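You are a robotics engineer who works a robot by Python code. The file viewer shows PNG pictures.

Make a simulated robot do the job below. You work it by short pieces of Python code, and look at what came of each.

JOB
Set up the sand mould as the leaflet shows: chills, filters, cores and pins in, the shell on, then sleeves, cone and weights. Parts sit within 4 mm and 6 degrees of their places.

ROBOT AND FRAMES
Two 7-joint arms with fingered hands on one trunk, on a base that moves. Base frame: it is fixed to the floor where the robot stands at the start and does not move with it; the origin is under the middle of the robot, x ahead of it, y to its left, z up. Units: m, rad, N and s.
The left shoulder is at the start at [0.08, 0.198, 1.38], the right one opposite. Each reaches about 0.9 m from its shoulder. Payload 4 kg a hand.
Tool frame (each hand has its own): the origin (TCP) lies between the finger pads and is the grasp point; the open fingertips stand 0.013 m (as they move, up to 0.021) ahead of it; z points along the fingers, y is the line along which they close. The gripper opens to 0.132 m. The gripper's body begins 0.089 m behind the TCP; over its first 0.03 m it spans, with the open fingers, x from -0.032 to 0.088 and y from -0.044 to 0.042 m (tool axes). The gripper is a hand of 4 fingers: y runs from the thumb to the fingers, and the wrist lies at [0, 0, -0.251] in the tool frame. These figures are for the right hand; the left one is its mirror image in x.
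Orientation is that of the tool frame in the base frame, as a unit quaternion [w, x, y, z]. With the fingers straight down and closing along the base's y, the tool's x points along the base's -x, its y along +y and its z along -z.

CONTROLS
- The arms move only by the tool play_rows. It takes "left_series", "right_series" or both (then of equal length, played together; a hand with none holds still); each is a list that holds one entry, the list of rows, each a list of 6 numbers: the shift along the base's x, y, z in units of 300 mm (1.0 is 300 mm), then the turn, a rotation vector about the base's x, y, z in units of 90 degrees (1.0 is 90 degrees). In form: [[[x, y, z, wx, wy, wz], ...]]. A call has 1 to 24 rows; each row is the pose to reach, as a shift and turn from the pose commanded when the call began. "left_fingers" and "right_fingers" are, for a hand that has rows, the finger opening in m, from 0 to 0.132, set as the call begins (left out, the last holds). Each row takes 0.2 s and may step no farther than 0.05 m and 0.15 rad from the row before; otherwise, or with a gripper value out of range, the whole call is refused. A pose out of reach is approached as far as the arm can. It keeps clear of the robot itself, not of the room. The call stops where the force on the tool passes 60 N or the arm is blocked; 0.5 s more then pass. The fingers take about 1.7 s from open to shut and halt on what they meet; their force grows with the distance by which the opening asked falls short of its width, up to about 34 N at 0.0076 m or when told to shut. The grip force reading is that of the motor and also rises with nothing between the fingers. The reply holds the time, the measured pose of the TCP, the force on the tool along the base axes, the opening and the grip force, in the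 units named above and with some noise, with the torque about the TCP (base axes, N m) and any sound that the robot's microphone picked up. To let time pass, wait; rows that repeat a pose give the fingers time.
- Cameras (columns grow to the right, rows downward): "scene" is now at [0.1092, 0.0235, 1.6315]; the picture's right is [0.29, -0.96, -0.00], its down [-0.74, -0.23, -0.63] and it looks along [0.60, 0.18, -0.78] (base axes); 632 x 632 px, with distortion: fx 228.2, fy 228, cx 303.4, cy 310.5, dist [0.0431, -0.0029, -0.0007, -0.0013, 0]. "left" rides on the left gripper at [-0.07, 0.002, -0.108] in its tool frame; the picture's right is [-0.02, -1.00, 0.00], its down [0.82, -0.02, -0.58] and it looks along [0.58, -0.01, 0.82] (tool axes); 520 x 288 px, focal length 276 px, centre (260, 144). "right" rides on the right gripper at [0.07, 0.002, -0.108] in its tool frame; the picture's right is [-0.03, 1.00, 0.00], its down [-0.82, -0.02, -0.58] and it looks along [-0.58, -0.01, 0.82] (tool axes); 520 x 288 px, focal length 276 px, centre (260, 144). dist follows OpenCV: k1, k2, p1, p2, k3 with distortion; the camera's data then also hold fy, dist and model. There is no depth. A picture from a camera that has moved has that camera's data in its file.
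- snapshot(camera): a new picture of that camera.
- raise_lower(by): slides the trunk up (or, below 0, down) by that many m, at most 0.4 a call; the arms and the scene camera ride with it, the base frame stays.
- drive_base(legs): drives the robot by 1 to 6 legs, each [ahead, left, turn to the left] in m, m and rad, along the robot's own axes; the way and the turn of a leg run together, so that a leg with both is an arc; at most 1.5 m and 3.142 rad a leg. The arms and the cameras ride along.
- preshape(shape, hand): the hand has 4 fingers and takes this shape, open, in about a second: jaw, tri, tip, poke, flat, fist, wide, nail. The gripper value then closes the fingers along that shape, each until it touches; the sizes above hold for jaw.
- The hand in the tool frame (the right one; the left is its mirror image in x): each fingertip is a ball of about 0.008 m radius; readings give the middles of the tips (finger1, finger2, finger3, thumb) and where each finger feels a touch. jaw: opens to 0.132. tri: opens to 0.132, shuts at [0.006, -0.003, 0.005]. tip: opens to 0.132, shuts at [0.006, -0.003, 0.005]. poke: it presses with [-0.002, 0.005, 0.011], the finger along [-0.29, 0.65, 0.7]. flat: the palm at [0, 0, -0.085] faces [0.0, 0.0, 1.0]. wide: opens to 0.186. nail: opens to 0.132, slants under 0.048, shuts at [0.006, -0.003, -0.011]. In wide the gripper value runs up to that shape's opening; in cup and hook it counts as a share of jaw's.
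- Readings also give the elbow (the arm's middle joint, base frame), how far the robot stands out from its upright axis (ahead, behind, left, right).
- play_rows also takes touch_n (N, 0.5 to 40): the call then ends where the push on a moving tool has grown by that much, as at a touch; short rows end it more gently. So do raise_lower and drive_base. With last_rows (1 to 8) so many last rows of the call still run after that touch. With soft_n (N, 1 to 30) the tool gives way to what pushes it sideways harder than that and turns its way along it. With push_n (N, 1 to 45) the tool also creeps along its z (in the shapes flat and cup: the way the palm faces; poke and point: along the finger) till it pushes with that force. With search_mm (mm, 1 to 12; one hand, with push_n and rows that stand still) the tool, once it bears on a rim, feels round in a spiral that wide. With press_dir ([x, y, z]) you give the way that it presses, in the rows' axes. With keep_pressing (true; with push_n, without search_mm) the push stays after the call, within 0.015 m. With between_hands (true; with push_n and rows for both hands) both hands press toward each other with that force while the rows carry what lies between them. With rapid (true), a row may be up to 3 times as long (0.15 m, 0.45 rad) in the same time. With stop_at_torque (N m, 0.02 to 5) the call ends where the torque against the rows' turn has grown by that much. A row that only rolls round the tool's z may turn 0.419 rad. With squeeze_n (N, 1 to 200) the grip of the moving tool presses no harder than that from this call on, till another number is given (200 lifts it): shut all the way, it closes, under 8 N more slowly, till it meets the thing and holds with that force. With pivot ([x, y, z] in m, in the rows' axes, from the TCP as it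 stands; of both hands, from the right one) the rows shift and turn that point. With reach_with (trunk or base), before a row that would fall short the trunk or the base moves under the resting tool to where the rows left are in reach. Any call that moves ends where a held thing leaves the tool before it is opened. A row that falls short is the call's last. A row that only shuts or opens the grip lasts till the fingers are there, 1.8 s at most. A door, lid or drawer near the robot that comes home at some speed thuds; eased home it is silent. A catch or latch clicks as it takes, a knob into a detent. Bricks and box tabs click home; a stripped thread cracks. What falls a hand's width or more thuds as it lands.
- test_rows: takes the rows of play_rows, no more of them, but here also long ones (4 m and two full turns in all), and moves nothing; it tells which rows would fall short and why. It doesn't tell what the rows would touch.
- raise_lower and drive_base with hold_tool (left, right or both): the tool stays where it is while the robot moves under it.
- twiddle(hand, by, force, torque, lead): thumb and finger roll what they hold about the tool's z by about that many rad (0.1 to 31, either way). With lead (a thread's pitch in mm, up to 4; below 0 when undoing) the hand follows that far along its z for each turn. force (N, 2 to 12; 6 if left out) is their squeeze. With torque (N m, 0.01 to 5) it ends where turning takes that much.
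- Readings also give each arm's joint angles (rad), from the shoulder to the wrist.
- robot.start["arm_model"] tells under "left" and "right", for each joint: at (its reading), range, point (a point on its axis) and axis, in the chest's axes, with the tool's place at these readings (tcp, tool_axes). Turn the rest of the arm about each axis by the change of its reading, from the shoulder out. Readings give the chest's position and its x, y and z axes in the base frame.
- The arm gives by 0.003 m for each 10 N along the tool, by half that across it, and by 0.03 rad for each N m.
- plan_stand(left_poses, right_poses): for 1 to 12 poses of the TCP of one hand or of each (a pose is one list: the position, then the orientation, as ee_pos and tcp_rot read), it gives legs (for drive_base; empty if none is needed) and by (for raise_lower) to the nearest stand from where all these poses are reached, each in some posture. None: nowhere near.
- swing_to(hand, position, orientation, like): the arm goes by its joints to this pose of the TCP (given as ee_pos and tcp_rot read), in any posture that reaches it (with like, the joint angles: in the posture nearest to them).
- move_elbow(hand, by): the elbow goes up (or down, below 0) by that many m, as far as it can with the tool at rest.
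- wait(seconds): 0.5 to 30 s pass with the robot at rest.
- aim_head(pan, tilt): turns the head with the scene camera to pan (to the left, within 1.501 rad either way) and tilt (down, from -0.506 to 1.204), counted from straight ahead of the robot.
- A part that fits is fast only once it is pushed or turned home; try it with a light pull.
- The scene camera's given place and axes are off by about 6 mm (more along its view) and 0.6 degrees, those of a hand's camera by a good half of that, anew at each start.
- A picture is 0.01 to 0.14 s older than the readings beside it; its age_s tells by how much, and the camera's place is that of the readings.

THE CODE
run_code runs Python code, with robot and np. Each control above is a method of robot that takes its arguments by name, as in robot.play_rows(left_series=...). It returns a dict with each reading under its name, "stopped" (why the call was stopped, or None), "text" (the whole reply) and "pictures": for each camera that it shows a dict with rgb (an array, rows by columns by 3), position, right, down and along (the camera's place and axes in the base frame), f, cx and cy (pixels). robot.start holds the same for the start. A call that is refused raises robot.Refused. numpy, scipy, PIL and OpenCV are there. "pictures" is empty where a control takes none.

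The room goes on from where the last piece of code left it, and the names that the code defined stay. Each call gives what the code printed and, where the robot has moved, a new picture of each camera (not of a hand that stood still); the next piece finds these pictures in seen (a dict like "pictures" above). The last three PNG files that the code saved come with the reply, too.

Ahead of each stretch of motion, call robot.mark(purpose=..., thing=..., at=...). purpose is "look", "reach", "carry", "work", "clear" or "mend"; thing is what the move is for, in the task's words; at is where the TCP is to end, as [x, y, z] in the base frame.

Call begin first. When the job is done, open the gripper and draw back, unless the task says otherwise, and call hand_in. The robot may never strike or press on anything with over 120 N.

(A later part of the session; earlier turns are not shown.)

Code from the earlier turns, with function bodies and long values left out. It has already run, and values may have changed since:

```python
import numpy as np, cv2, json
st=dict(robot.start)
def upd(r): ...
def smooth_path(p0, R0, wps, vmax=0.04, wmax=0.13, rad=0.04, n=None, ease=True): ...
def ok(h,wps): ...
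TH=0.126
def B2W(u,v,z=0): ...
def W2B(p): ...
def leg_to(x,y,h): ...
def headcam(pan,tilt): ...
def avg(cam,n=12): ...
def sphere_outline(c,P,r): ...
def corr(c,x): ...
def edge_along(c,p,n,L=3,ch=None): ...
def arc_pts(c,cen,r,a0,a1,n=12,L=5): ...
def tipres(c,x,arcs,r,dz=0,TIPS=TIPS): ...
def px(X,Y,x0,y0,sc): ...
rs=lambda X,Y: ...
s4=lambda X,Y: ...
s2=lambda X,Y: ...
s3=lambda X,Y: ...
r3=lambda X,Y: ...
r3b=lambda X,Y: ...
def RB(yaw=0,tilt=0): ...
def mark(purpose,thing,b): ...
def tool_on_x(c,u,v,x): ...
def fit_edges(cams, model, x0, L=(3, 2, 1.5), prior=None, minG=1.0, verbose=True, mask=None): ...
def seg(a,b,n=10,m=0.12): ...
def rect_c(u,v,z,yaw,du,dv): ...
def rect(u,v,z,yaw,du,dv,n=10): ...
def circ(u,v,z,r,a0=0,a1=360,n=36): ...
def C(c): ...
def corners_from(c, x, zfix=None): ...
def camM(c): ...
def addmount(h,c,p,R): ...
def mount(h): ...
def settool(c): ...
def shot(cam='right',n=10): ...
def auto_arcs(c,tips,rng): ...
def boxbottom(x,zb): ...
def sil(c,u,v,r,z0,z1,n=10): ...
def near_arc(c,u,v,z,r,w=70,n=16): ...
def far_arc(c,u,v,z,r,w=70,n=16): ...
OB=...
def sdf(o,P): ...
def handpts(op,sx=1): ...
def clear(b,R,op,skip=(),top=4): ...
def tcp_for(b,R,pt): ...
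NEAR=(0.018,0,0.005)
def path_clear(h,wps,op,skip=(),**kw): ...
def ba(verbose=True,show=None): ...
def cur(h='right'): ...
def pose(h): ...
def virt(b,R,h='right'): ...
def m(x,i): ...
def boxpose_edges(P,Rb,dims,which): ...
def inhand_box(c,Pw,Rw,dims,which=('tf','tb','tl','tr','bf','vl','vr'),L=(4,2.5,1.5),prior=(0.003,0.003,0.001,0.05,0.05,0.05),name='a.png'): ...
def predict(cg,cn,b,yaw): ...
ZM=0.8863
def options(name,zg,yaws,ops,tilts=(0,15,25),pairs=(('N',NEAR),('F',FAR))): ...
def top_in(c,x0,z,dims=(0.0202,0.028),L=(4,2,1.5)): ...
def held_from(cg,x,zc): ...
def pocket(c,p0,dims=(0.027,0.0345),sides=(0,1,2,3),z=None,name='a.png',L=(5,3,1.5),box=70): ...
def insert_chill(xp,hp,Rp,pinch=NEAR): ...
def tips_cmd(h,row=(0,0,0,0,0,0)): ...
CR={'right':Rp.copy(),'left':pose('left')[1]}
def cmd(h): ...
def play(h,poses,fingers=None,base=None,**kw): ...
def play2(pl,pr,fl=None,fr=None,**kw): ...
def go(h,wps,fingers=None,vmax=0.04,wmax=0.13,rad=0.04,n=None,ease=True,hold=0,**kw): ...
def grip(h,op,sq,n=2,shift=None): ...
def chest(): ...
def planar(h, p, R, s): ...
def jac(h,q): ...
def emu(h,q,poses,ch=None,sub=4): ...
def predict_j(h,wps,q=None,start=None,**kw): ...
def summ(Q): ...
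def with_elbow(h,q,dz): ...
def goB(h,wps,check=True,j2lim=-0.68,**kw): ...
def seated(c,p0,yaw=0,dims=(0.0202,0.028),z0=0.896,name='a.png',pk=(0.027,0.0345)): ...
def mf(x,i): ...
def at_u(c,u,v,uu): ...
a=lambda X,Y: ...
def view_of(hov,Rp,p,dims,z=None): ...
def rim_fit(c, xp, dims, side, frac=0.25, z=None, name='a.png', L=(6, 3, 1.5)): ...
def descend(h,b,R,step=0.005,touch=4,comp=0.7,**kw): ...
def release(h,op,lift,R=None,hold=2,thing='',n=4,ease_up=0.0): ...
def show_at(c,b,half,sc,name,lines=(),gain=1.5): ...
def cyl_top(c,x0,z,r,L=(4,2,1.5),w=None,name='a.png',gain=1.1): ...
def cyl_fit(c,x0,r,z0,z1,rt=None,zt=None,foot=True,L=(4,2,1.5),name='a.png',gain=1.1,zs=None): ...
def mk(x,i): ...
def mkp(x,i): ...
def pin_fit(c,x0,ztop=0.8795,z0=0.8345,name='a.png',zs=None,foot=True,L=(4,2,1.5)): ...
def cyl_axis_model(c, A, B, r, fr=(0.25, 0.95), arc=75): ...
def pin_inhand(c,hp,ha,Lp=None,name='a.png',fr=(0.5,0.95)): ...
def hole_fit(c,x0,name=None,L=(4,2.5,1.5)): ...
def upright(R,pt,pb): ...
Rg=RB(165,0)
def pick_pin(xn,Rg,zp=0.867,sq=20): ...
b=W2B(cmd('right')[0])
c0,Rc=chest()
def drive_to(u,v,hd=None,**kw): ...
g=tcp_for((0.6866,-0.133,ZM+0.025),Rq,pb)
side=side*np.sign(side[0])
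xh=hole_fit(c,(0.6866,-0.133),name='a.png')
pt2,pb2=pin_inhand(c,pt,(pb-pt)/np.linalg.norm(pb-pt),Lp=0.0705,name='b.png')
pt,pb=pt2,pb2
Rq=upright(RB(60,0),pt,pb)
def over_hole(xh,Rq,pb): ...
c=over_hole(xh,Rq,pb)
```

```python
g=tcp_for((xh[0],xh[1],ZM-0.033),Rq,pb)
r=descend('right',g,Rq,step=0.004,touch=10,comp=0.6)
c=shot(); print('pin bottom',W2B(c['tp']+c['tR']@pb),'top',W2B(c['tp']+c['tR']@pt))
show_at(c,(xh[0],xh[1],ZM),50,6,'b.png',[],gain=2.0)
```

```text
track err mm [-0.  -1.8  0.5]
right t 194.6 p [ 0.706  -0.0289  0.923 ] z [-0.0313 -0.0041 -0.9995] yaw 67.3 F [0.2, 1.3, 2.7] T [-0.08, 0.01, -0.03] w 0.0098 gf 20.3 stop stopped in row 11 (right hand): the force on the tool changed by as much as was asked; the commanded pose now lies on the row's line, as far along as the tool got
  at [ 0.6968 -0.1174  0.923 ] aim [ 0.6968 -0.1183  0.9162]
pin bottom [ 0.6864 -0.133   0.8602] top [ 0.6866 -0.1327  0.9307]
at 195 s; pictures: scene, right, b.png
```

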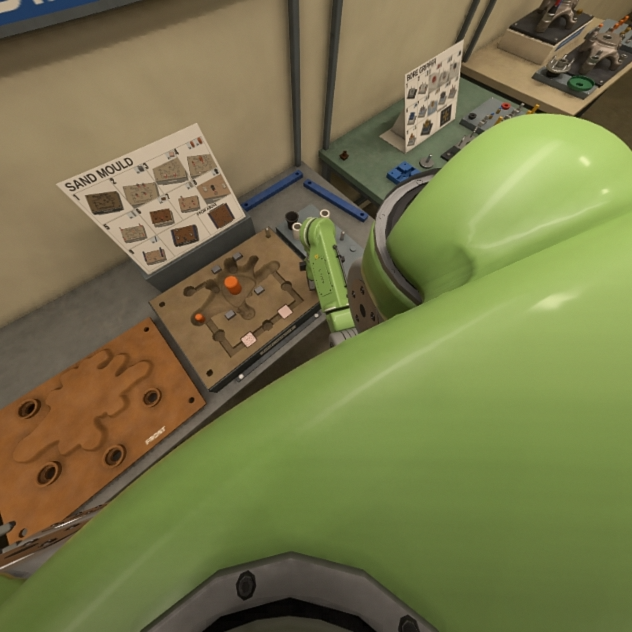

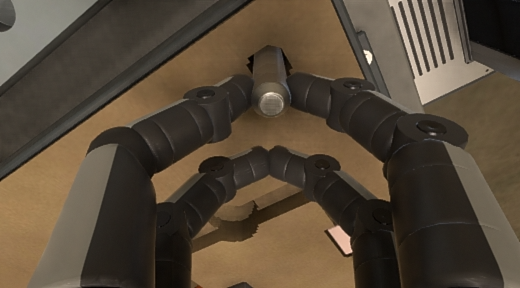

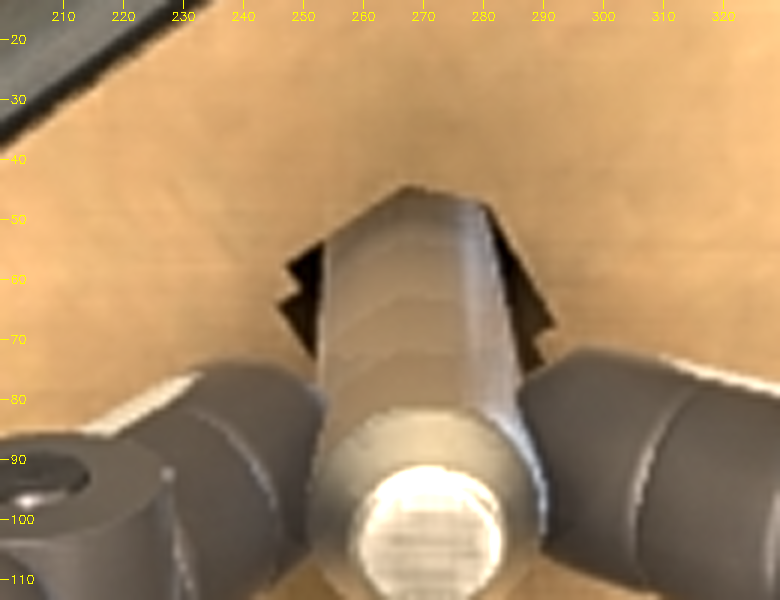

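```python
r=release('right',0.028,(0.005,-0.005,0.06),thing='second pin')
c=shot(); x=pin_fit(c,(0.6866,-0.133),ztop=0.931,z0=ZM,zs=(ZM+0.004,0.922)); PFR=x
OB['pFR']=('cyl',x[0],x[1],0.008,0.932)
for nm,P in (('p1',(0.8242,-0.3884)),('p4',(0.891,-0.2443))):
  for yaw in (-30,0,30,60,90,120,150):
    R=RB(yaw,0); g=tcp_for((P[0],P[1],0.867),R,NEAR)
    print(nm,yaw,g,clear(g,R,0.028,skip=(nm,),top=2),ok('right',[(B2W(*(g+[0,0,0.1])),R),(B2W(*g),R)])[0],summ(predict_j('right',[(g+[0,0,0.1],R),(g,R)])))
```

```text
right t 197.1 p [ 0.7124 -0.0343  0.9811] z [-0.0304 -0.0029 -0.9995] yaw 67.3 F [0.2, 0.1, 0.7] T [0.01, -0.01, 0.03] w 0.0282 gf 0.2 stop None
  n 44 med|res| 0.22 out 9
  axis [ 0.6863 -0.1343]
p1 -30 [ 0.8398 -0.3974  0.872 ] [('tray', 21.5), ('s1', 32.2)] False j2min -0.47 j3 -0.18..0.96 j4min 0.39 |j5|max 2.71 |j6|max 2.67 j7 -1.02..0.88 end [ 0.78  1.01 -0.16  0.43  2.71  1.51  0.88]
p1 0 [ 0.8422 -0.3884  0.872 ] [('tray', 21.5), ('s1', 52.3)] False j2min -0.47 j3 -0.19..0.96 j4min 0.37 |j5|max 2.72 |j6|max 2.67 j7 -1.03..0.38 end [ 0.76  1.02 -0.17  0.4   2.71  1.49  0.38]
p1 30 [ 0.8398 -0.3794  0.872 ] [('tray', 21.5), ('s1', 33.8)] True j2min -0.47 j3 -0.21..0.96 j4min 0.35 |j5|max 2.72 |j6|max 2.66 j7 -1.04..-0.12 end [ 0.75  1.05 -0.21  0.4   2.72  1.47 -0.13]
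p1 60 [ 0.8332 -0.3728  0.872 ] [('tray', 21.5), ('s1', 25.3)] True j2min -0.47 j3 -0.09..0.97 j4min 0.41 |j5|max 2.70 |j6|max 2.66 j7 -1.10..-0.67 end [ 0.75  0.95 -0.09  0.41  2.7   1.51 -0.67]
p1 90 [ 0.8242 -0.3704  0.872 ] [('tray', 21.5), ('s1', 35.4)] True j2min -0.47 j3 0.05..0.97 j4min 0.48 |j5|max 2.67 |j6|max 2.66 j7 -1.45..-1.07 end [ 0.76  0.81  0.05  0.48  2.67  1.6  -1.23]
p1 120 [ 0.8152 -0.3728  0.872 ] [('tray', 21.5), ('s1', 44.8)] True j2min -0.48 j3 0.14..0.97 j4min 0.48 |j5|max 2.66 |j6|max 2.66 j7 -1.97..-1.08 end [ 0.77  0.74  0.14  0.48  2.66  1.62 -1.78]
p1 150 [ 0.8086 -0.3794  0.872 ] [('tray', 21.5), ('s1', 67.2)] True j2min -0.48 j3 0.18..0.99 j4min 0.43 |j5|max 2.66 |j6|max 2.66 j7 -2.49..-1.09 end [ 0.79  0.73  0.18  0.43  2.66  1.61 -2.31]
p4 -30 [ 0.9066 -0.2533  0.872 ] [('s3', -2.9), ('s2', 14.9)] True j2min -0.47 j3 -0.12..0.96 j4min 0.66 |j5|max 2.64 |j6|max 2.68 j7 -1.01..1.09 end [ 0.5   0.85 -0.12  0.66  2.64  1.66  1.09]
p4 0 [ 0.909  -0.2443  0.872 ] [('s2', -0.9), ('s3', 8.8)] True j2min -0.47 j3 -0.07..0.96 j4min 0.65 |j5|max 2.64 |j6|max 2.67 j7 -1.02..0.58 end [ 0.49  0.81 -0.07  0.65  2.64  1.67  0.58]
p4 30 [ 0.9066 -0.2353  0.872 ] [('s3', -9.8), ('s2', 11.6)] True j2min -0.47 j3 0.01..0.96 j4min 0.68 |j5|max 2.62 |j6|max 2.67 j7 -1.03..0.05 end [0.47 0.74 0.01 0.68 2.62 1.71 0.05]
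p4 60 [ 0.9    -0.2287  0.872 ] [('s3', -9.9), ('s2', 16.1)] True j2min -0.47 j3 0.11..0.96 j4min 0.70 |j5|max 2.60 |j6|max 2.66 j7 -1.04..-0.48 end [ 0.47  0.64  0.11  0.7   2.6   1.75 -0.48]
p4 90 [ 0.891  -0.2263  0.872 ] [('s3', -4.1), ('tray', 21.5)] True j2min -0.47 j3 0.22..0.97 j4min 0.70 |j5|max 2.59 |j6|max 2.66 j7 -1.24..-1.02 end [ 0.47  0.56  0.22  0.7   2.59  1.78 -1.02]
p4 120 [ 0.882  -0.2287  0.872 ] [('s3', 10.3), ('mould', 16.4)] True j2min -0.48 j3 0.31..0.97 j4min 0.68 |j5|max 2.59 |j6|max 2.66 j7 -1.75..-1.07 end [ 0.48  0.49  0.31  0.68  2.59  1.78 -1.56]
p4 150 [ 0.8754 -0.2353  0.872 ] [('mould', 14.2), ('tray', 21.5)] True j2min -0.48 j3 0.39..0.97 j4min 0.62 |j5|max 2.59 |j6|max 2.66 j7 -2.27..-1.08 end [ 0.5   0.45  0.39  0.62  2.59  1.77 -2.09]
at 197 s; pictures: scene, right, a.png
```

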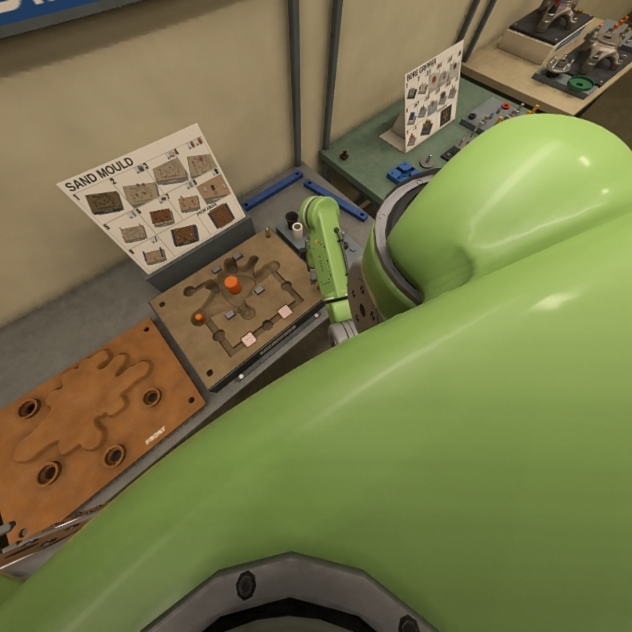

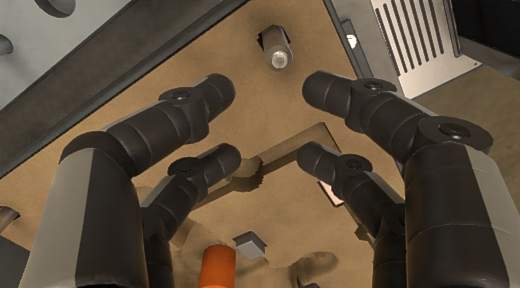

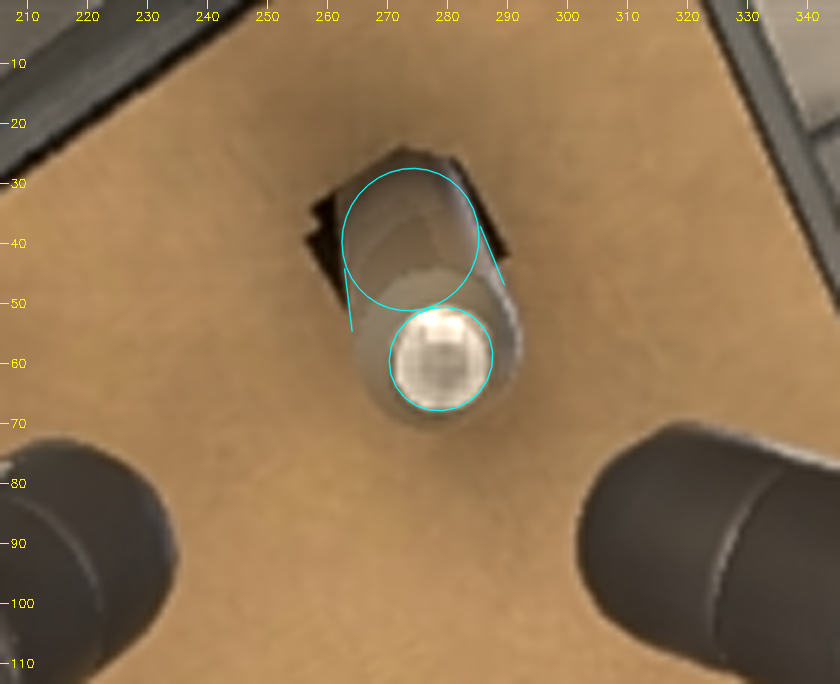

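```python
Rg=RB(100,0); g=tcp_for((0.8242,-0.3884,0.867),Rg,NEAR)
mark('reach','third pin',g)
goB('right',[(g+[-0.015,0.035,0.1],RB(95,0)),(g+[0,0,0.04],Rg)],vmax=0.03,wmax=0.14,rad=0.05)
c=shot(); xn=pin_fit(c,(0.8242,-0.3884))
```

```text
pred j2min -0.45 j3 0.27..0.97 j4min 0.59 |j5|max 2.57 |j6|max 2.65 j7 -1.57..-1.10 end [ 0.76  0.65  0.27  0.59  2.57  1.82 -1.51]
right t 200.6 p [ 0.8622 -0.2666  0.9135] z [ 0.0007  0.0062 -1.0001] yaw 107.2 F [-0.6, 1.2, 0.5] T [0.01, 0.0, -0.01] w 0.0284 gf 0.1 stop None
  bench [ 0.8219 -0.3729  0.9135] aim [ 0.8211 -0.3707  0.912 ] q [0.768, 0.641, 0.278, 0.595, 2.567, 1.834, -1.518]
  n 44 med|res| 0.44 out 7
  axis [ 0.8244 -0.3891]
at 201 s; pictures: scene, right, a.png
```

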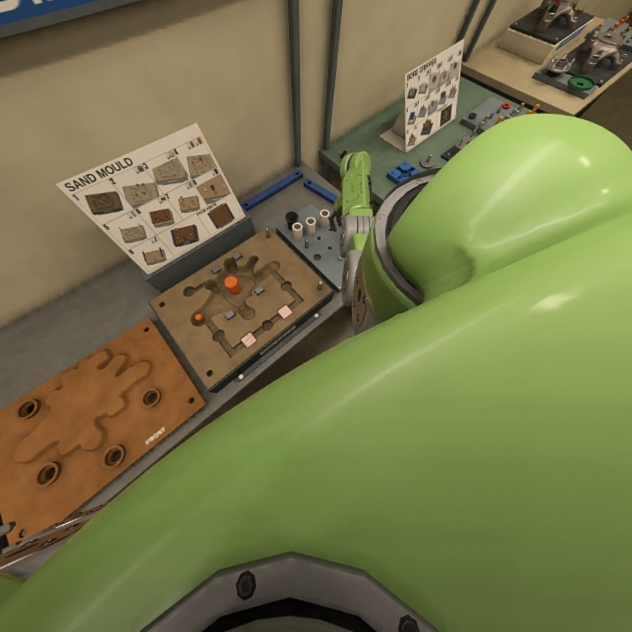

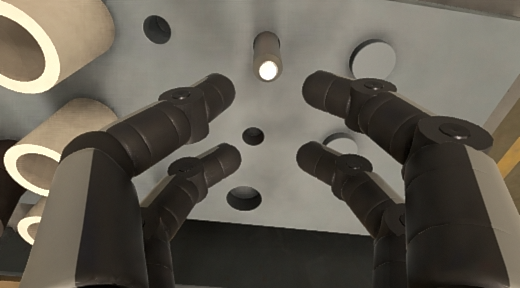

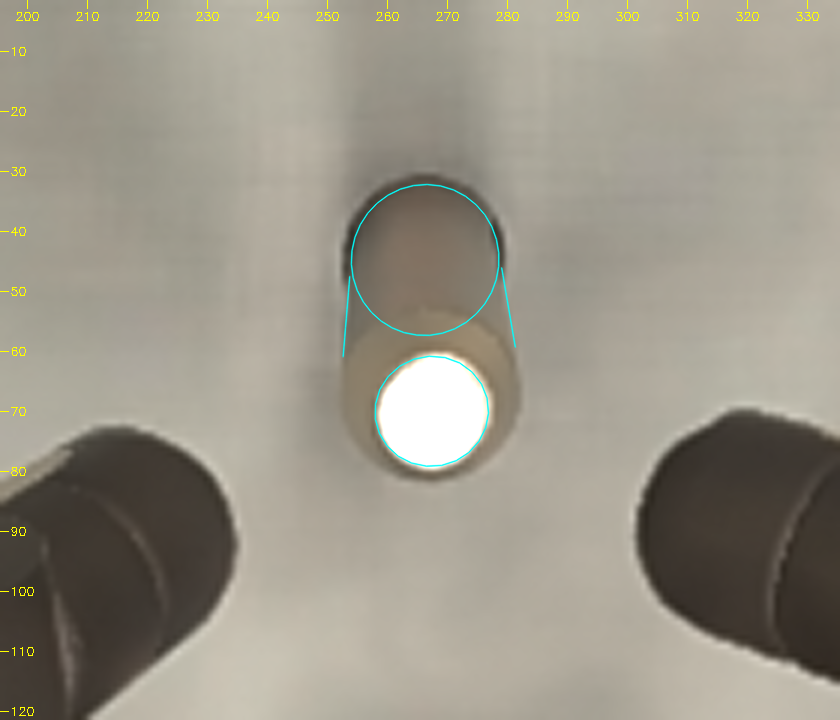

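```python
NEARP=np.array([0.018,0.0013,0.005])
def pick_pin(xn,Rg,zp=0.867,sq=20):
    g=tcp_for((xn[0],xn[1],zp),Rg,NEARP)
    goB('right',[(g,Rg)],vmax=0.015)
    c=shot(); x=pin_fit(c,xn,name=None,zs=(0.838,0.858))
    pn=W2B(c['tp']+c['tR']@NEARP); s=np.array([x[0]-pn[0],x[1]-pn[1],0]); print('  off mm',np.round(s*1000,1))
    e=W2B(c['tp']-cmd('right')[0]); s2=s+0.5*np.array([e[0],e[1],0]); print('  track',np.round(e*1000,1),'shift',np.round(s2*1000,1))
    if np.linalg.norm(s2)>0.004: raise Exception('off')
    big=np.linalg.norm(s2)>0.001
    grip('right',0.004,sq,shift=B2W(*s2) if big else None,n=3 if big else 2)
    c=shot(); x=pin_fit(c,x,zs=(0.838,0.856))
    return c,c['tR'].T@(B2W(x[0],x[1],0.8795)-c['tp']),c['tR'].T@np.array([0,0,-1.])
c,hpN,haN=pick_pin(xn,Rg); print(hpN,haN)
b=W2B(cmd('right')[0])
for yaw in (90,120,150,180):
    R=RB(yaw,0); g=tcp_for((0.681,0.346,0.859),R,pb)
    W=[(b+[0,0,0.06],Rg),(b+[-0.02,0.07,0.17],Rg),(np.array([0.80,0.0,1.04]),RB((100+yaw)/2,0)),(g+[0.02,-0.03,0.10],R),(g,R)]
    print(yaw,summ(predict_j('right',W)),ok('right',[(B2W(*w[0]),w[1]) for w in W]))
```

```text
pred j2min 0.65 j3 0.09..0.25 j4min 0.48 |j5|max 2.66 |j6|max 1.80 j7 -1.50..-1.42 end [ 0.76  0.78  0.09  0.48  2.66  1.62 -1.42]
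right t 202.0 p [ 0.8633 -0.2657  0.872 ] z [-0.0017  0.0049 -1.0001] yaw 107.2 F [0.7, -0.2, -0.3] T [-0.04, 0.0, -0.01] w 0.0284 gf 0.0 stop None
  bench [ 0.823  -0.3721  0.872 ] aim [ 0.8226 -0.3712  0.872 ] q [0.766, 0.771, 0.096, 0.487, 2.66, 1.623, -1.426]
  n 44 med|res| 0.47 out 14
  axis [ 0.825  -0.3892]
  off mm [0.1 0.9 0. ]
  track [ 0.7 -0.8 -0. ] shift [0.5 0.4 0. ]
right t 203.4 p [ 0.8632 -0.2658  0.8715] z [-0.0016  0.0052 -1.    ] yaw 107.1 F [-0.2, -0.3, -0.6] T [0.01, -0.03, -0.01] w 0.0092 gf 20.0 stop None
  tips [[0.0181, 0.0151, 0.0042], [-0.0183, 0.005, 0.0014], [-0.0181, -0.0045, 0.0017], [0.0178, -0.0108, 0.0053]] touch [[0.0175, 0.0092, 0.0036], None, None, [0.0183, -0.0066, 0.0048]]
  n 44 med|res| 0.52 out 10
  axis [ 0.8238 -0.389 ]
[ 0.0167  0.0021 -0.0081] [0.0054 0.     1.    ]
90 j2min -0.40 j3 0.18..1.19 j4min 0.53 |j5|max 2.62 |j6|max 2.86 j7 -1.83..0.06 end [-0.93  0.16  0.29  1.39  2.27  2.34  0.06] (True, 'every row is in reach\nright fingertips at the last pose, as now bent (base frame): [[0.616, 0.427, 0.918], [0.622, 0.464, 0.921], [0.632, 0.465, 0.921], [0.642, 0.43, 0.918]]')
120 j2min -0.43 j3 0.18..1.23 j4min 0.53 |j5|max 2.62 |j6|max 2.86 j7 -1.86..-0.46 end [-0.94  0.12  0.33  1.4   2.26  2.35 -0.46] (True, 'every row is in reach\nright fingertips at the last pose, as now bent (base frame): [[0.619, 0.42, 0.918], [0.606, 0.455, 0.921], [0.614, 0.461, 0.921], [0.64, 0.436, 0.918]]')
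150 j2min -0.48 j3 0.17..1.27 j4min 0.53 |j5|max 2.62 |j6|max 2.77 j7 -1.92..-0.95 end [-0.94 -0.    0.53  1.29  2.3   2.31 -0.95] (True, 'every row is in reach\nright fingertips at the last pose, as now bent (base frame): [[0.626, 0.415, 0.918], [0.597, 0.438, 0.921], [0.6, 0.447, 0.921], [0.636, 0.439, 0.918]]')
180 j2min -0.52 j3 0.17..1.33 j4min 0.53 |j5|max 2.62 |j6|max 2.69 j7 -2.05..-1.45 end [-0.93 -0.11  0.72  1.19  2.33  2.25 -1.45] (True, 'every row is in reach\nright fingertips at the last pose, as now bent (base frame): [[0.634, 0.414, 0.918], [0.597, 0.42, 0.921], [0.596, 0.43, 0.921], [0.631, 0.44, 0.918]]')
at 203 s; pictures: scene, right, a.png
```

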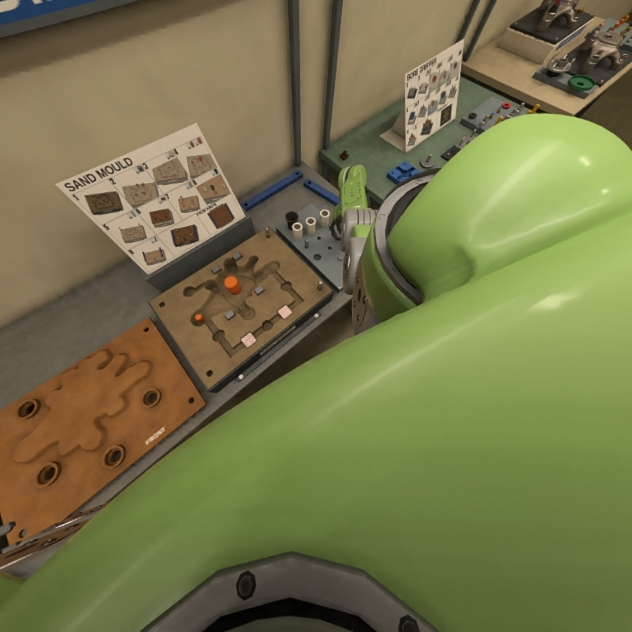

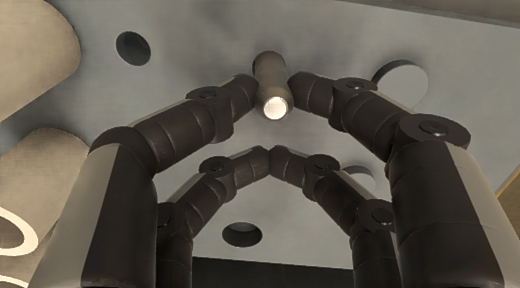

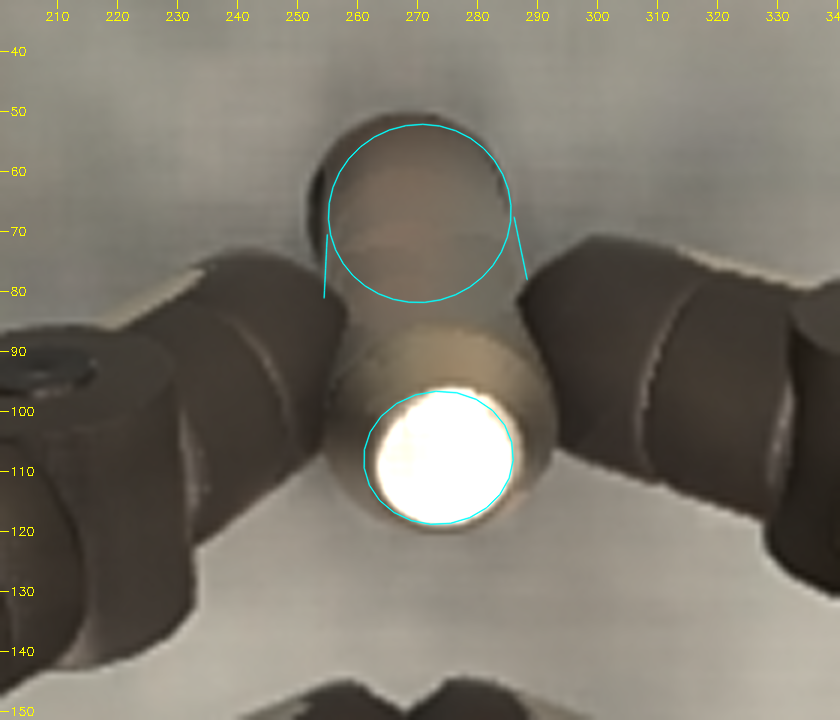

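```python
OB.pop('p1',None)
mark('carry','third pin to the front left hole',(0.665,0.355,0.923))
R=RB(150,0); g=tcp_for((0.681,0.346,ZM+0.027),R,pb); side=W2B(R[:,1]); side=-side*np.sign(side[1]); print(side)
b=W2B(cmd('right')[0])
goB('right',[(b+[0,0,0.055],Rg),(b+[-0.01,0.02,0.10],Rg)],vmax=0.02,rad=0.03)
c=shot(); pt,pb=pin_inhand(c,np.array([0.0167,0.0025,-0.0081]),np.array([0,-0.02,1.]),Lp=0.0705); print(pt,pb)
```

```text
[-0.5   -0.866  0.   ]
  pred j2min 0.44 j3 0.15..0.56 j4min 0.52 |j5|max 2.63 |j6|max 2.15 j7 -1.67..-1.45 end [ 0.75  0.44  0.56  0.74  2.4   2.15 -1.67]
right t 205.3 p [ 0.8511 -0.2476  0.9727] z [-0.0006  0.0048 -1.    ] yaw 107.4 F [-0.2, -0.3, -0.5] T [0.02, 0.01, -0.02] w 0.0085 gf 20.3 stop None
  bench [ 0.8132 -0.3526  0.9727] aim [ 0.8127 -0.3515  0.972 ] q [0.754, 0.431, 0.559, 0.74, 2.4, 2.152, -1.674]
  n 72 med|res| 0.14 out 7
  pin fit mm [-0.1 -0.  -0.2 -0.3 70. ]
[ 0.0168  0.0025 -0.0081] [0.0169 0.0014 0.0624]
at 205 s; pictures: scene, right, a.png
```

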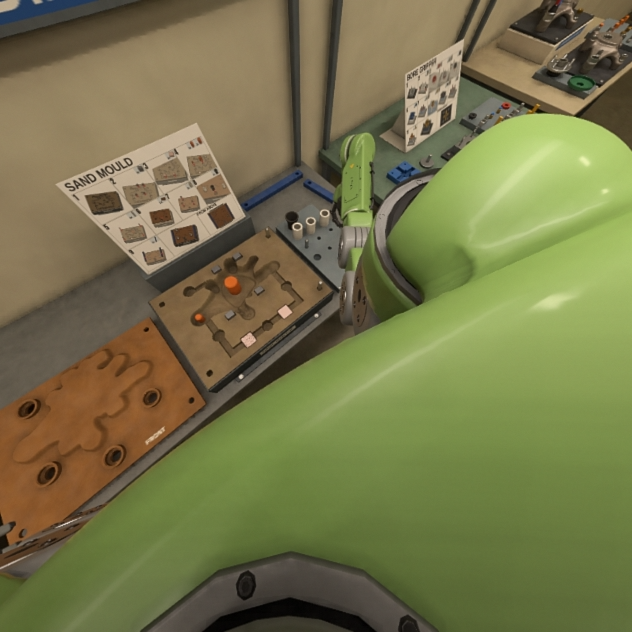

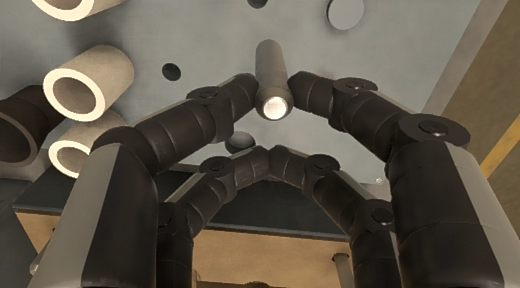

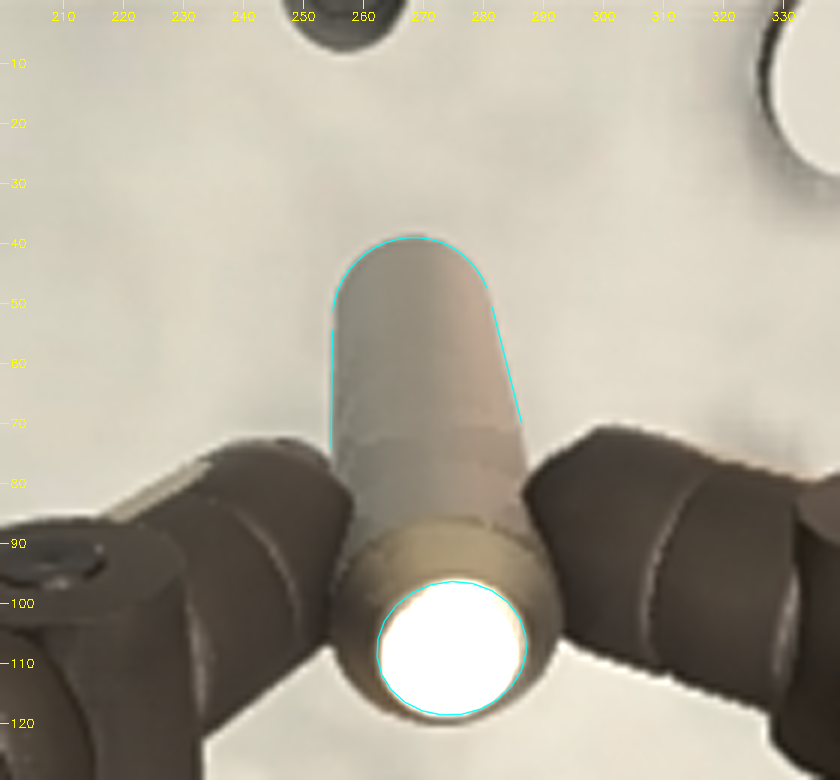

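```python
Rq=upright(RB(150,0),pt,pb); g=tcp_for((0.681,0.346,ZM+0.027),Rq,pb)
side=np.array([0.5,-0.866,0]); side=W2B(Rq[:,1]); side=-side*np.sign(side[1]); side[2]=0
W=[(np.array([0.81,-0.26,1.025]),RB(105,0)),(np.array([0.80,0.02,1.025]),RB(128,0)),(g+0.03*side+[0.02,-0.03,0.04],RB(147,0)),(g+0.03*side,Rq)]
goB('right',W,vmax=0.045,wmax=0.14,rad=0.07)
c=shot(); xh=hole_fit(c,(0.681,0.346),name='a.png',L=(6,3,1.5)); pt2,pb2=pin_inhand(c,pt,(pb-pt)/np.linalg.norm(pb-pt),Lp=0.0705,name='b.png'); print(pt2,pb2)
```

```text
pred j2min -0.47 j3 0.64..1.20 j4min 0.79 |j5|max 2.35 |j6|max 2.75 j7 -1.89..-1.18 end [-0.93 -0.17  0.8   1.32  2.08  2.59 -1.18]
right t 209.5 p [0.6055 0.4103 0.9762] z [-0.0054 -0.0176 -0.9998] yaw 156.9 F [0.6, 0.5, -0.7] T [0.02, 0.04, -0.04] w 0.0084 gf 19.7 stop None
  bench [0.6523 0.3309 0.9762] aim [0.6526 0.3305 0.9757] q [-0.935, -0.201, 0.862, 1.265, 2.128, 2.531, -1.115]
  n 32 med|res| 0.06 out 0
  hole [0.6817 0.3467 0.0195]
  n 72 med|res| 0.20 out 3
  pin fit mm [-0.1  0.2 -1.2 -0.3 70. ]
[ 0.0169  0.0023 -0.0081] [0.0181 0.0017 0.0624]
at 209 s; pictures: scene, right, a.png, b.png
```

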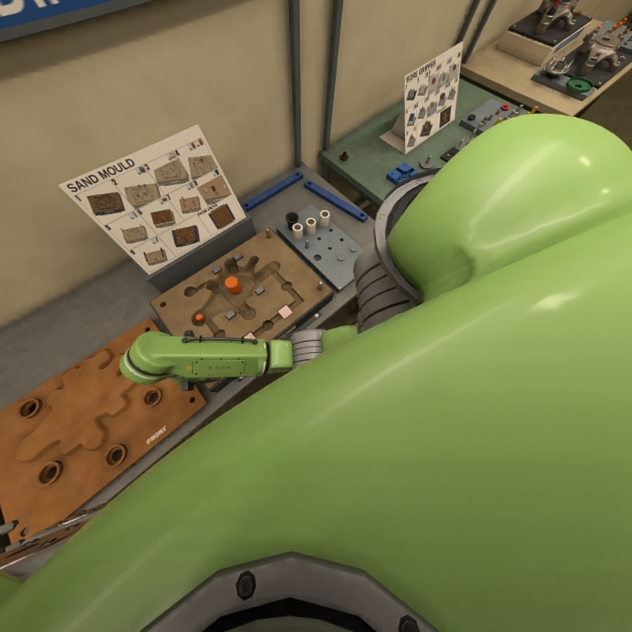

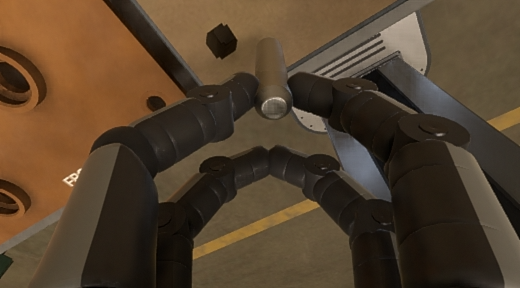

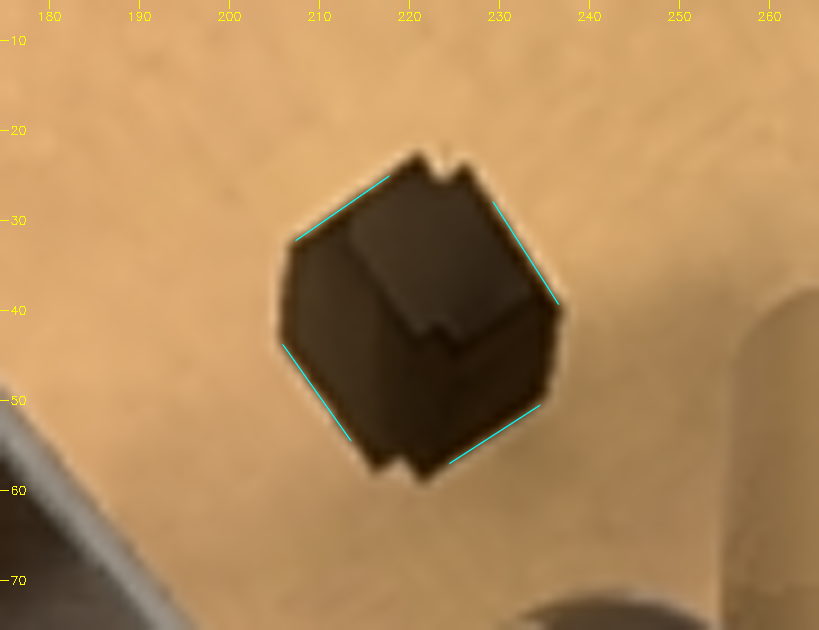

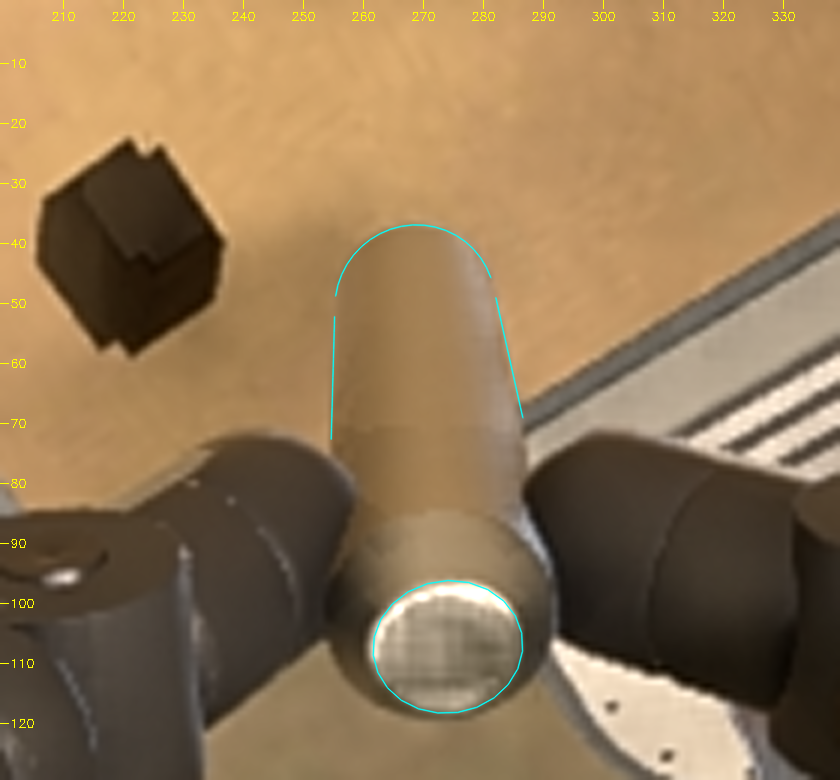

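```python
RS1=c; pt,pb=pt2,pb2
Rq=upright(RB(150,0),pt,pb)
c=over_hole(xh,Rq,pb); RS2=c
```

```text
pred j2min -0.18 j3 0.71..0.84 j4min 1.20 |j5|max 2.26 |j6|max 2.51 j7 -1.11..-1.02 end [-0.92 -0.05  0.71  1.2   2.26  2.39 -1.02]
right t 211.8 p [0.6176 0.4372 0.9543] z [-0.0122 -0.0029 -1.    ] yaw 157.2 F [0.5, -0.3, -1.1] T [0.02, 0.04, -0.02] w 0.0085 gf 19.8 stop None
  bench [0.6677 0.3561 0.9543] aim [0.668  0.3572 0.954 ] q [-0.932, -0.058, 0.714, 1.21, 2.25, 2.391, -1.014]
pin bottom [0.6817 0.3455 0.8917] hole [0.6817 0.3467] cmd [0.6679 0.3573 0.9539]
at 212 s; pictures: scene, right, a.png
```

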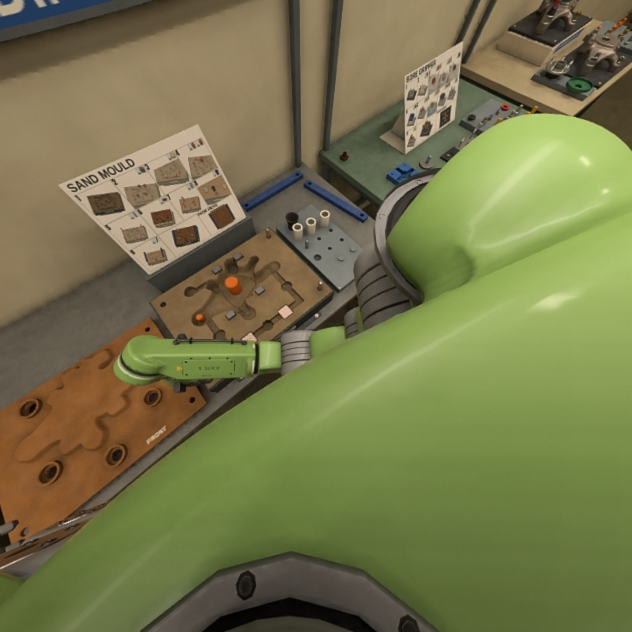

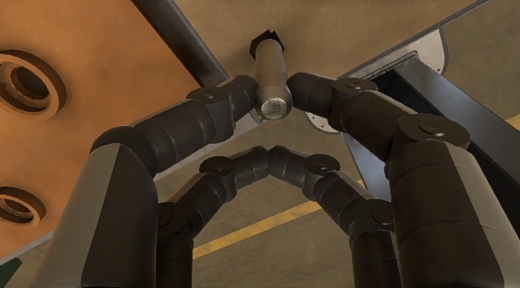

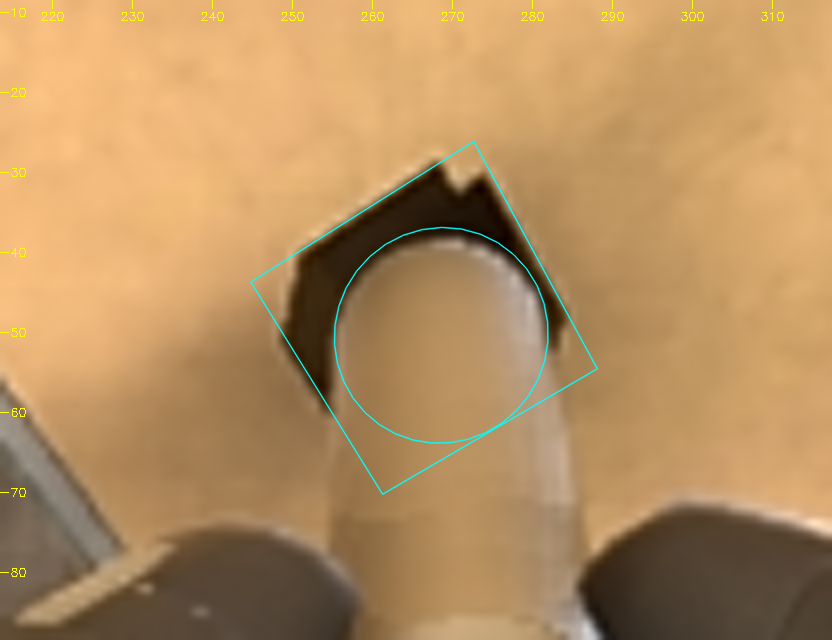

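```python
pb=np.array([0.0172,0.0015,0.0624])
g=tcp_for((xh[0],xh[1],ZM-0.033),Rq,pb)
r=descend('right',g,Rq,step=0.004,touch=10,comp=0.3)
c=shot(); print('pin bottom',W2B(c['tp']+c['tR']@pb),'top',W2B(c['tp']+c['tR']@pt)); RS3=c
show_at(c,(xh[0],xh[1],ZM),50,6,'b.png',[],gain=2.0)
```

```text
track err mm [-0.3 -1.2  0.4]
right t 214.8 p [0.6189 0.4376 0.9216] z [-0.0163 -0.0005 -0.9999] yaw 157.2 F [-0.9, -0.8, 2.3] T [0.0, -0.01, -0.05] w 0.0094 gf 19.5 stop stopped in row 11 (right hand): the force on the tool changed by as much as was asked; the commanded pose now lies on the row's line, as far along as the tool got
  at [0.669  0.3564 0.9216] aim [0.6687 0.3566 0.916 ]
pin bottom [0.6821 0.3466 0.859 ] top [0.6826 0.346  0.9295]
at 215 s; pictures: scene, right, b.png
```

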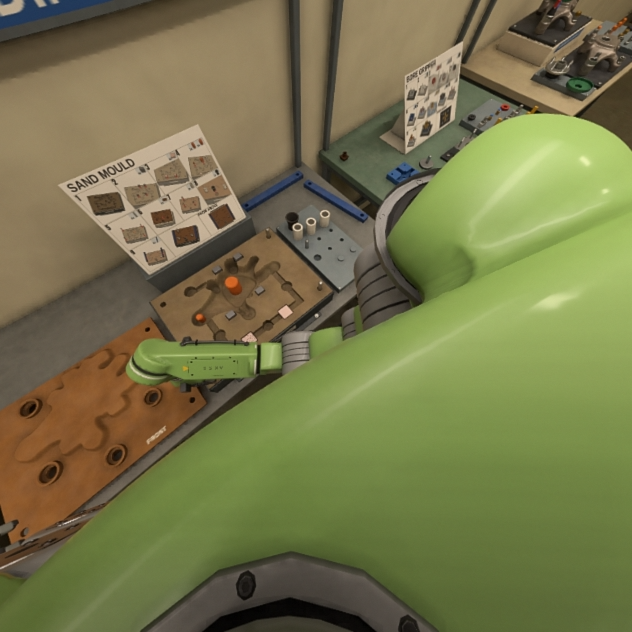

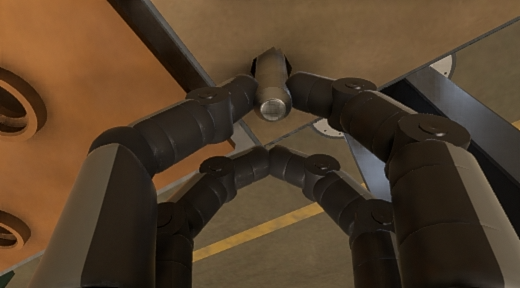

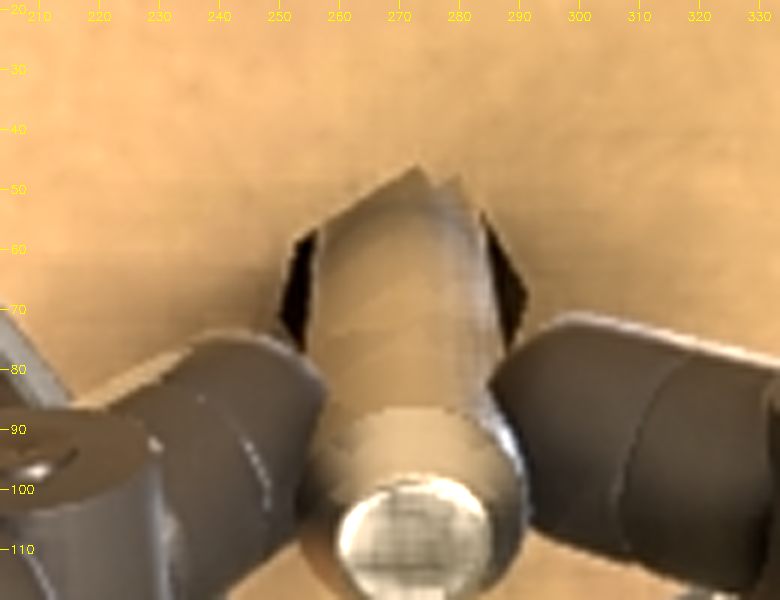

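```python
r=release('right',0.028,(0.005,-0.005,0.06),thing='third pin')
c=shot(); RS4=c; x=pin_fit(c,(0.682,0.3466),ztop=0.931,z0=ZM,zs=(ZM+0.004,0.922),name='b.png'); PFL=x
OB['pFL']=('cyl',x[0],x[1],0.008,0.932)
Rg=RB(145,0); g=tcp_for((0.891,-0.2443,0.867),Rg,NEARP); print(clear(g,Rg,0.028,skip=('p4',)))
mark('reach','last pin',g)
W=[(np.array([0.80,0.05,1.0]),RB(148,0)),(g+[-0.005,0.02,0.115],Rg),(g+[0,0,0.04],Rg)]
print(path_clear('right',W,0.028,skip=('p4',),rad=0.06))
goB('right',W,vmax=0.042,wmax=0.14,rad=0.06)
c=shot(); xn=pin_fit(c,(0.891,-0.2443))
```

```text
right t 217.2 p [0.6237 0.4335 0.9823] z [-0.0202  0.0006 -0.9998] yaw 157.1 F [-1.0, 0.0, 0.3] T [0.01, 0.02, 0.03] w 0.0284 gf 0.0 stop None
  n 44 med|res| 0.25 out 2
  axis [0.6813 0.3474]
[('mould', 12.6), ('tray', 21.5), ('s3', 29.1), ('s2', 53.7)]
[('mould', 33.7), ('s3', 34.1), ('pFL', 38.5), ('s2', 55.9)]
  pred j2min -0.39 j3 0.51..1.11 j4min 0.66 |j5|max 2.53 |j6|max 2.56 j7 -2.20..-1.18 end [ 0.5   0.39  0.51  0.66  2.53  1.91 -2.07]
right t 222.0 p [ 0.8998 -0.1217  0.9135] z [ 0.0028  0.0005 -1.0001] yaw 152.1 F [1.0, 0.1, -0.2] T [-0.01, 0.01, -0.02] w 0.0284 gf 0.1 stop None
  bench [ 0.8774 -0.2338  0.9135] aim [ 0.877  -0.2329  0.912 ] q [0.497, 0.37, 0.538, 0.668, 2.524, 1.918, -2.072]
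  n 44 med|res| 0.28 out 13
  axis [ 0.8921 -0.2439]
at 222 s; pictures: scene, right, b.png, a.png
```

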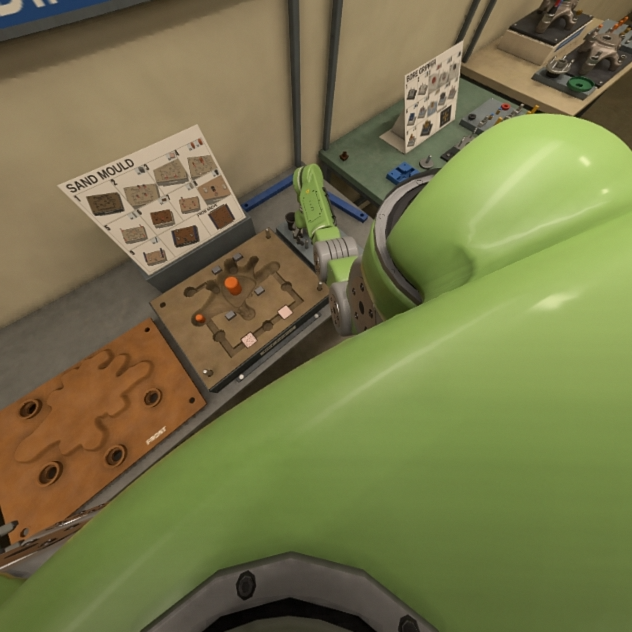

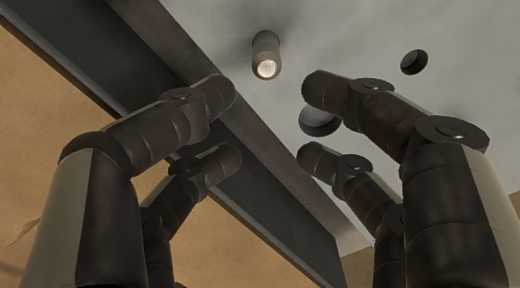

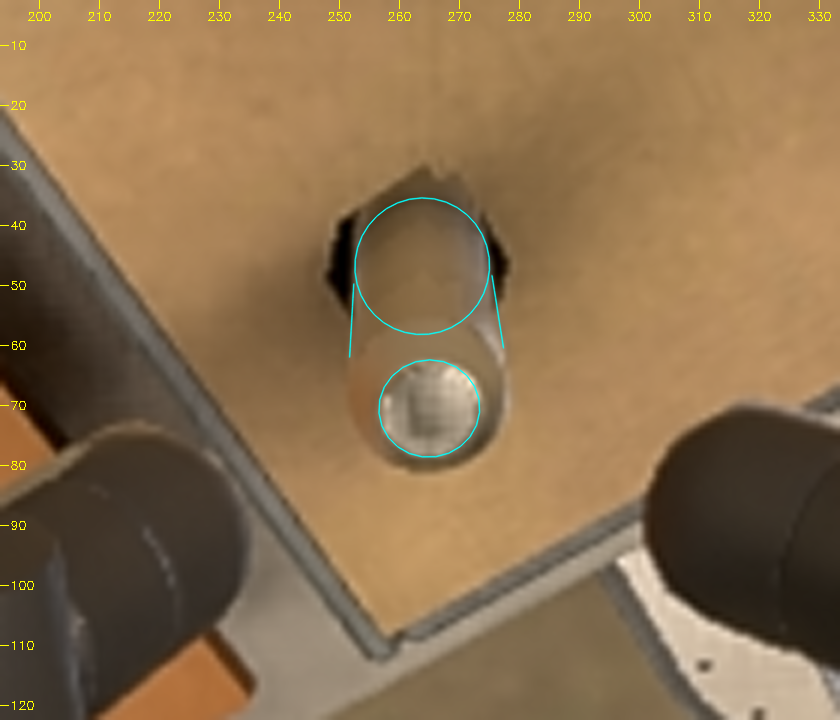

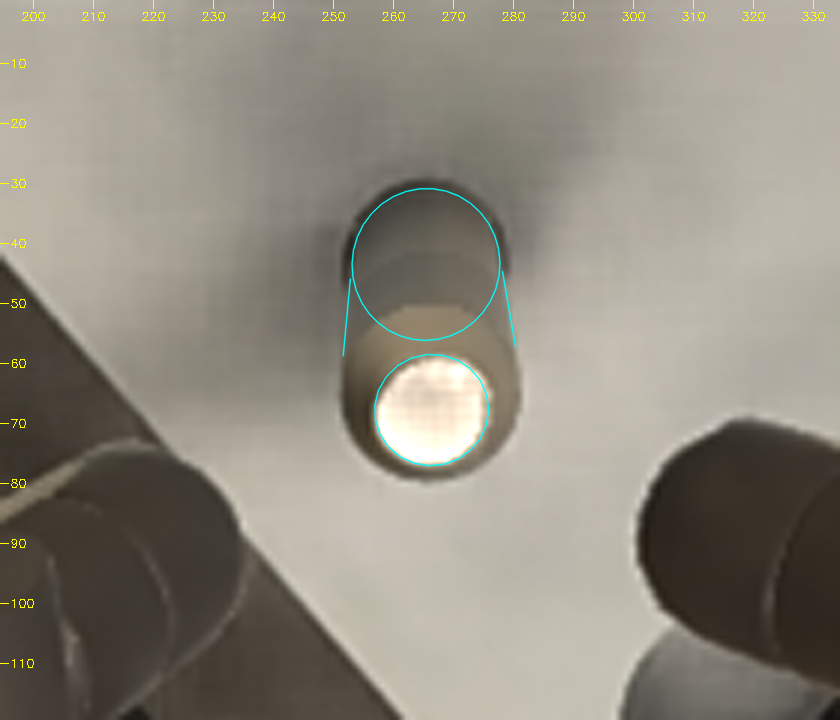

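```python
c,hpN,haN=pick_pin((0.8916,-0.2441),Rg); print(hpN,haN)
OB.pop('p4',None)
mark('carry','last pin to the rear left hole',(0.99,0.36,0.923))
b=W2B(cmd('right')[0])
goB('right',[(b+[0,0,0.055],Rg),(b+[0,0.0,0.11],Rg),(b+[0.0,0.06,0.16],RB(130,0))],vmax=0.024,rad=0.03)
c=shot(); pt,pb=pin_inhand(c,hpN,np.array([0,-0.02,1.]),Lp=0.0705,name='b.png'); print(pt,pb)
```

```text
pred j2min 0.38 j3 0.40..0.51 j4min 0.61 |j5|max 2.60 |j6|max 1.89 j7 -2.06..-1.99 end [ 0.5   0.45  0.4   0.61  2.6   1.75 -1.99]
right t 223.3 p [ 0.8998 -0.1212  0.8722] z [-0.0004  0.     -1.    ] yaw 152.1 F [0.3, -0.2, -0.6] T [0.0, -0.02, 0.02] w 0.0284 gf 0.1 stop None
  bench [ 0.8774 -0.2333  0.8722] aim [ 0.8776 -0.2327  0.872 ] q [0.496, 0.447, 0.4, 0.611, 2.601, 1.756, -1.995]
  n 44 med|res| 0.21 out 14
  axis [ 0.8912 -0.2436]
  off mm [-0.2  1.   0. ]
  track [-0.4 -1.1  0.2] shift [-0.4  0.5  0. ]
right t 224.7 p [ 0.8996 -0.1211  0.872 ] z [ 0.0002  0.0001 -1.    ] yaw 152.1 F [-0.5, -0.8, -0.5] T [-0.01, 0.01, 0.0] w 0.0111 gf 19.9 stop None
  tips [[0.019, 0.0121, 0.0048], [-0.0183, 0.0062, 0.0021], [-0.0182, -0.0044, 0.0019], [0.0191, -0.0142, 0.0048]] touch [[0.0187, 0.0076, 0.0048], None, None, [0.0186, -0.0091, 0.0054]]
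  n 44 med|res| 0.46 out 8
  axis [ 0.8924 -0.243 ]
[ 0.018  -0.0007 -0.0075] [-0.0001  0.0002  1.    ]
  pred j2min 0.17 j3 0.44..0.94 j4min 0.63 |j5|max 2.58 |j6|max 2.42 j7 -2.18..-2.01 end [ 0.39  0.17  0.94  0.79  2.21  2.42 -2.01]
right t 227.2 p [ 0.8934 -0.0604  1.0328] z [-0.0032  0.0037 -1.    ] yaw 137.4 F [-0.2, 0.3, -0.2] T [0.03, 0.03, 0.02] w 0.0112 gf 19.4 stop None
  bench [ 0.8787 -0.1722  1.0328] aim [ 0.8778 -0.1723  1.032 ] q [0.391, 0.168, 0.941, 0.785, 2.211, 2.433, -2.023]
  n 72 med|res| 0.11 out 6
  pin fit mm [-0.3 -1.  -0.   0.2 70. ]
[ 0.0183  0.0003 -0.0075] [ 0.018  -0.0023  0.063 ]
at 227 s; pictures: scene, right, a.png, b.png
```

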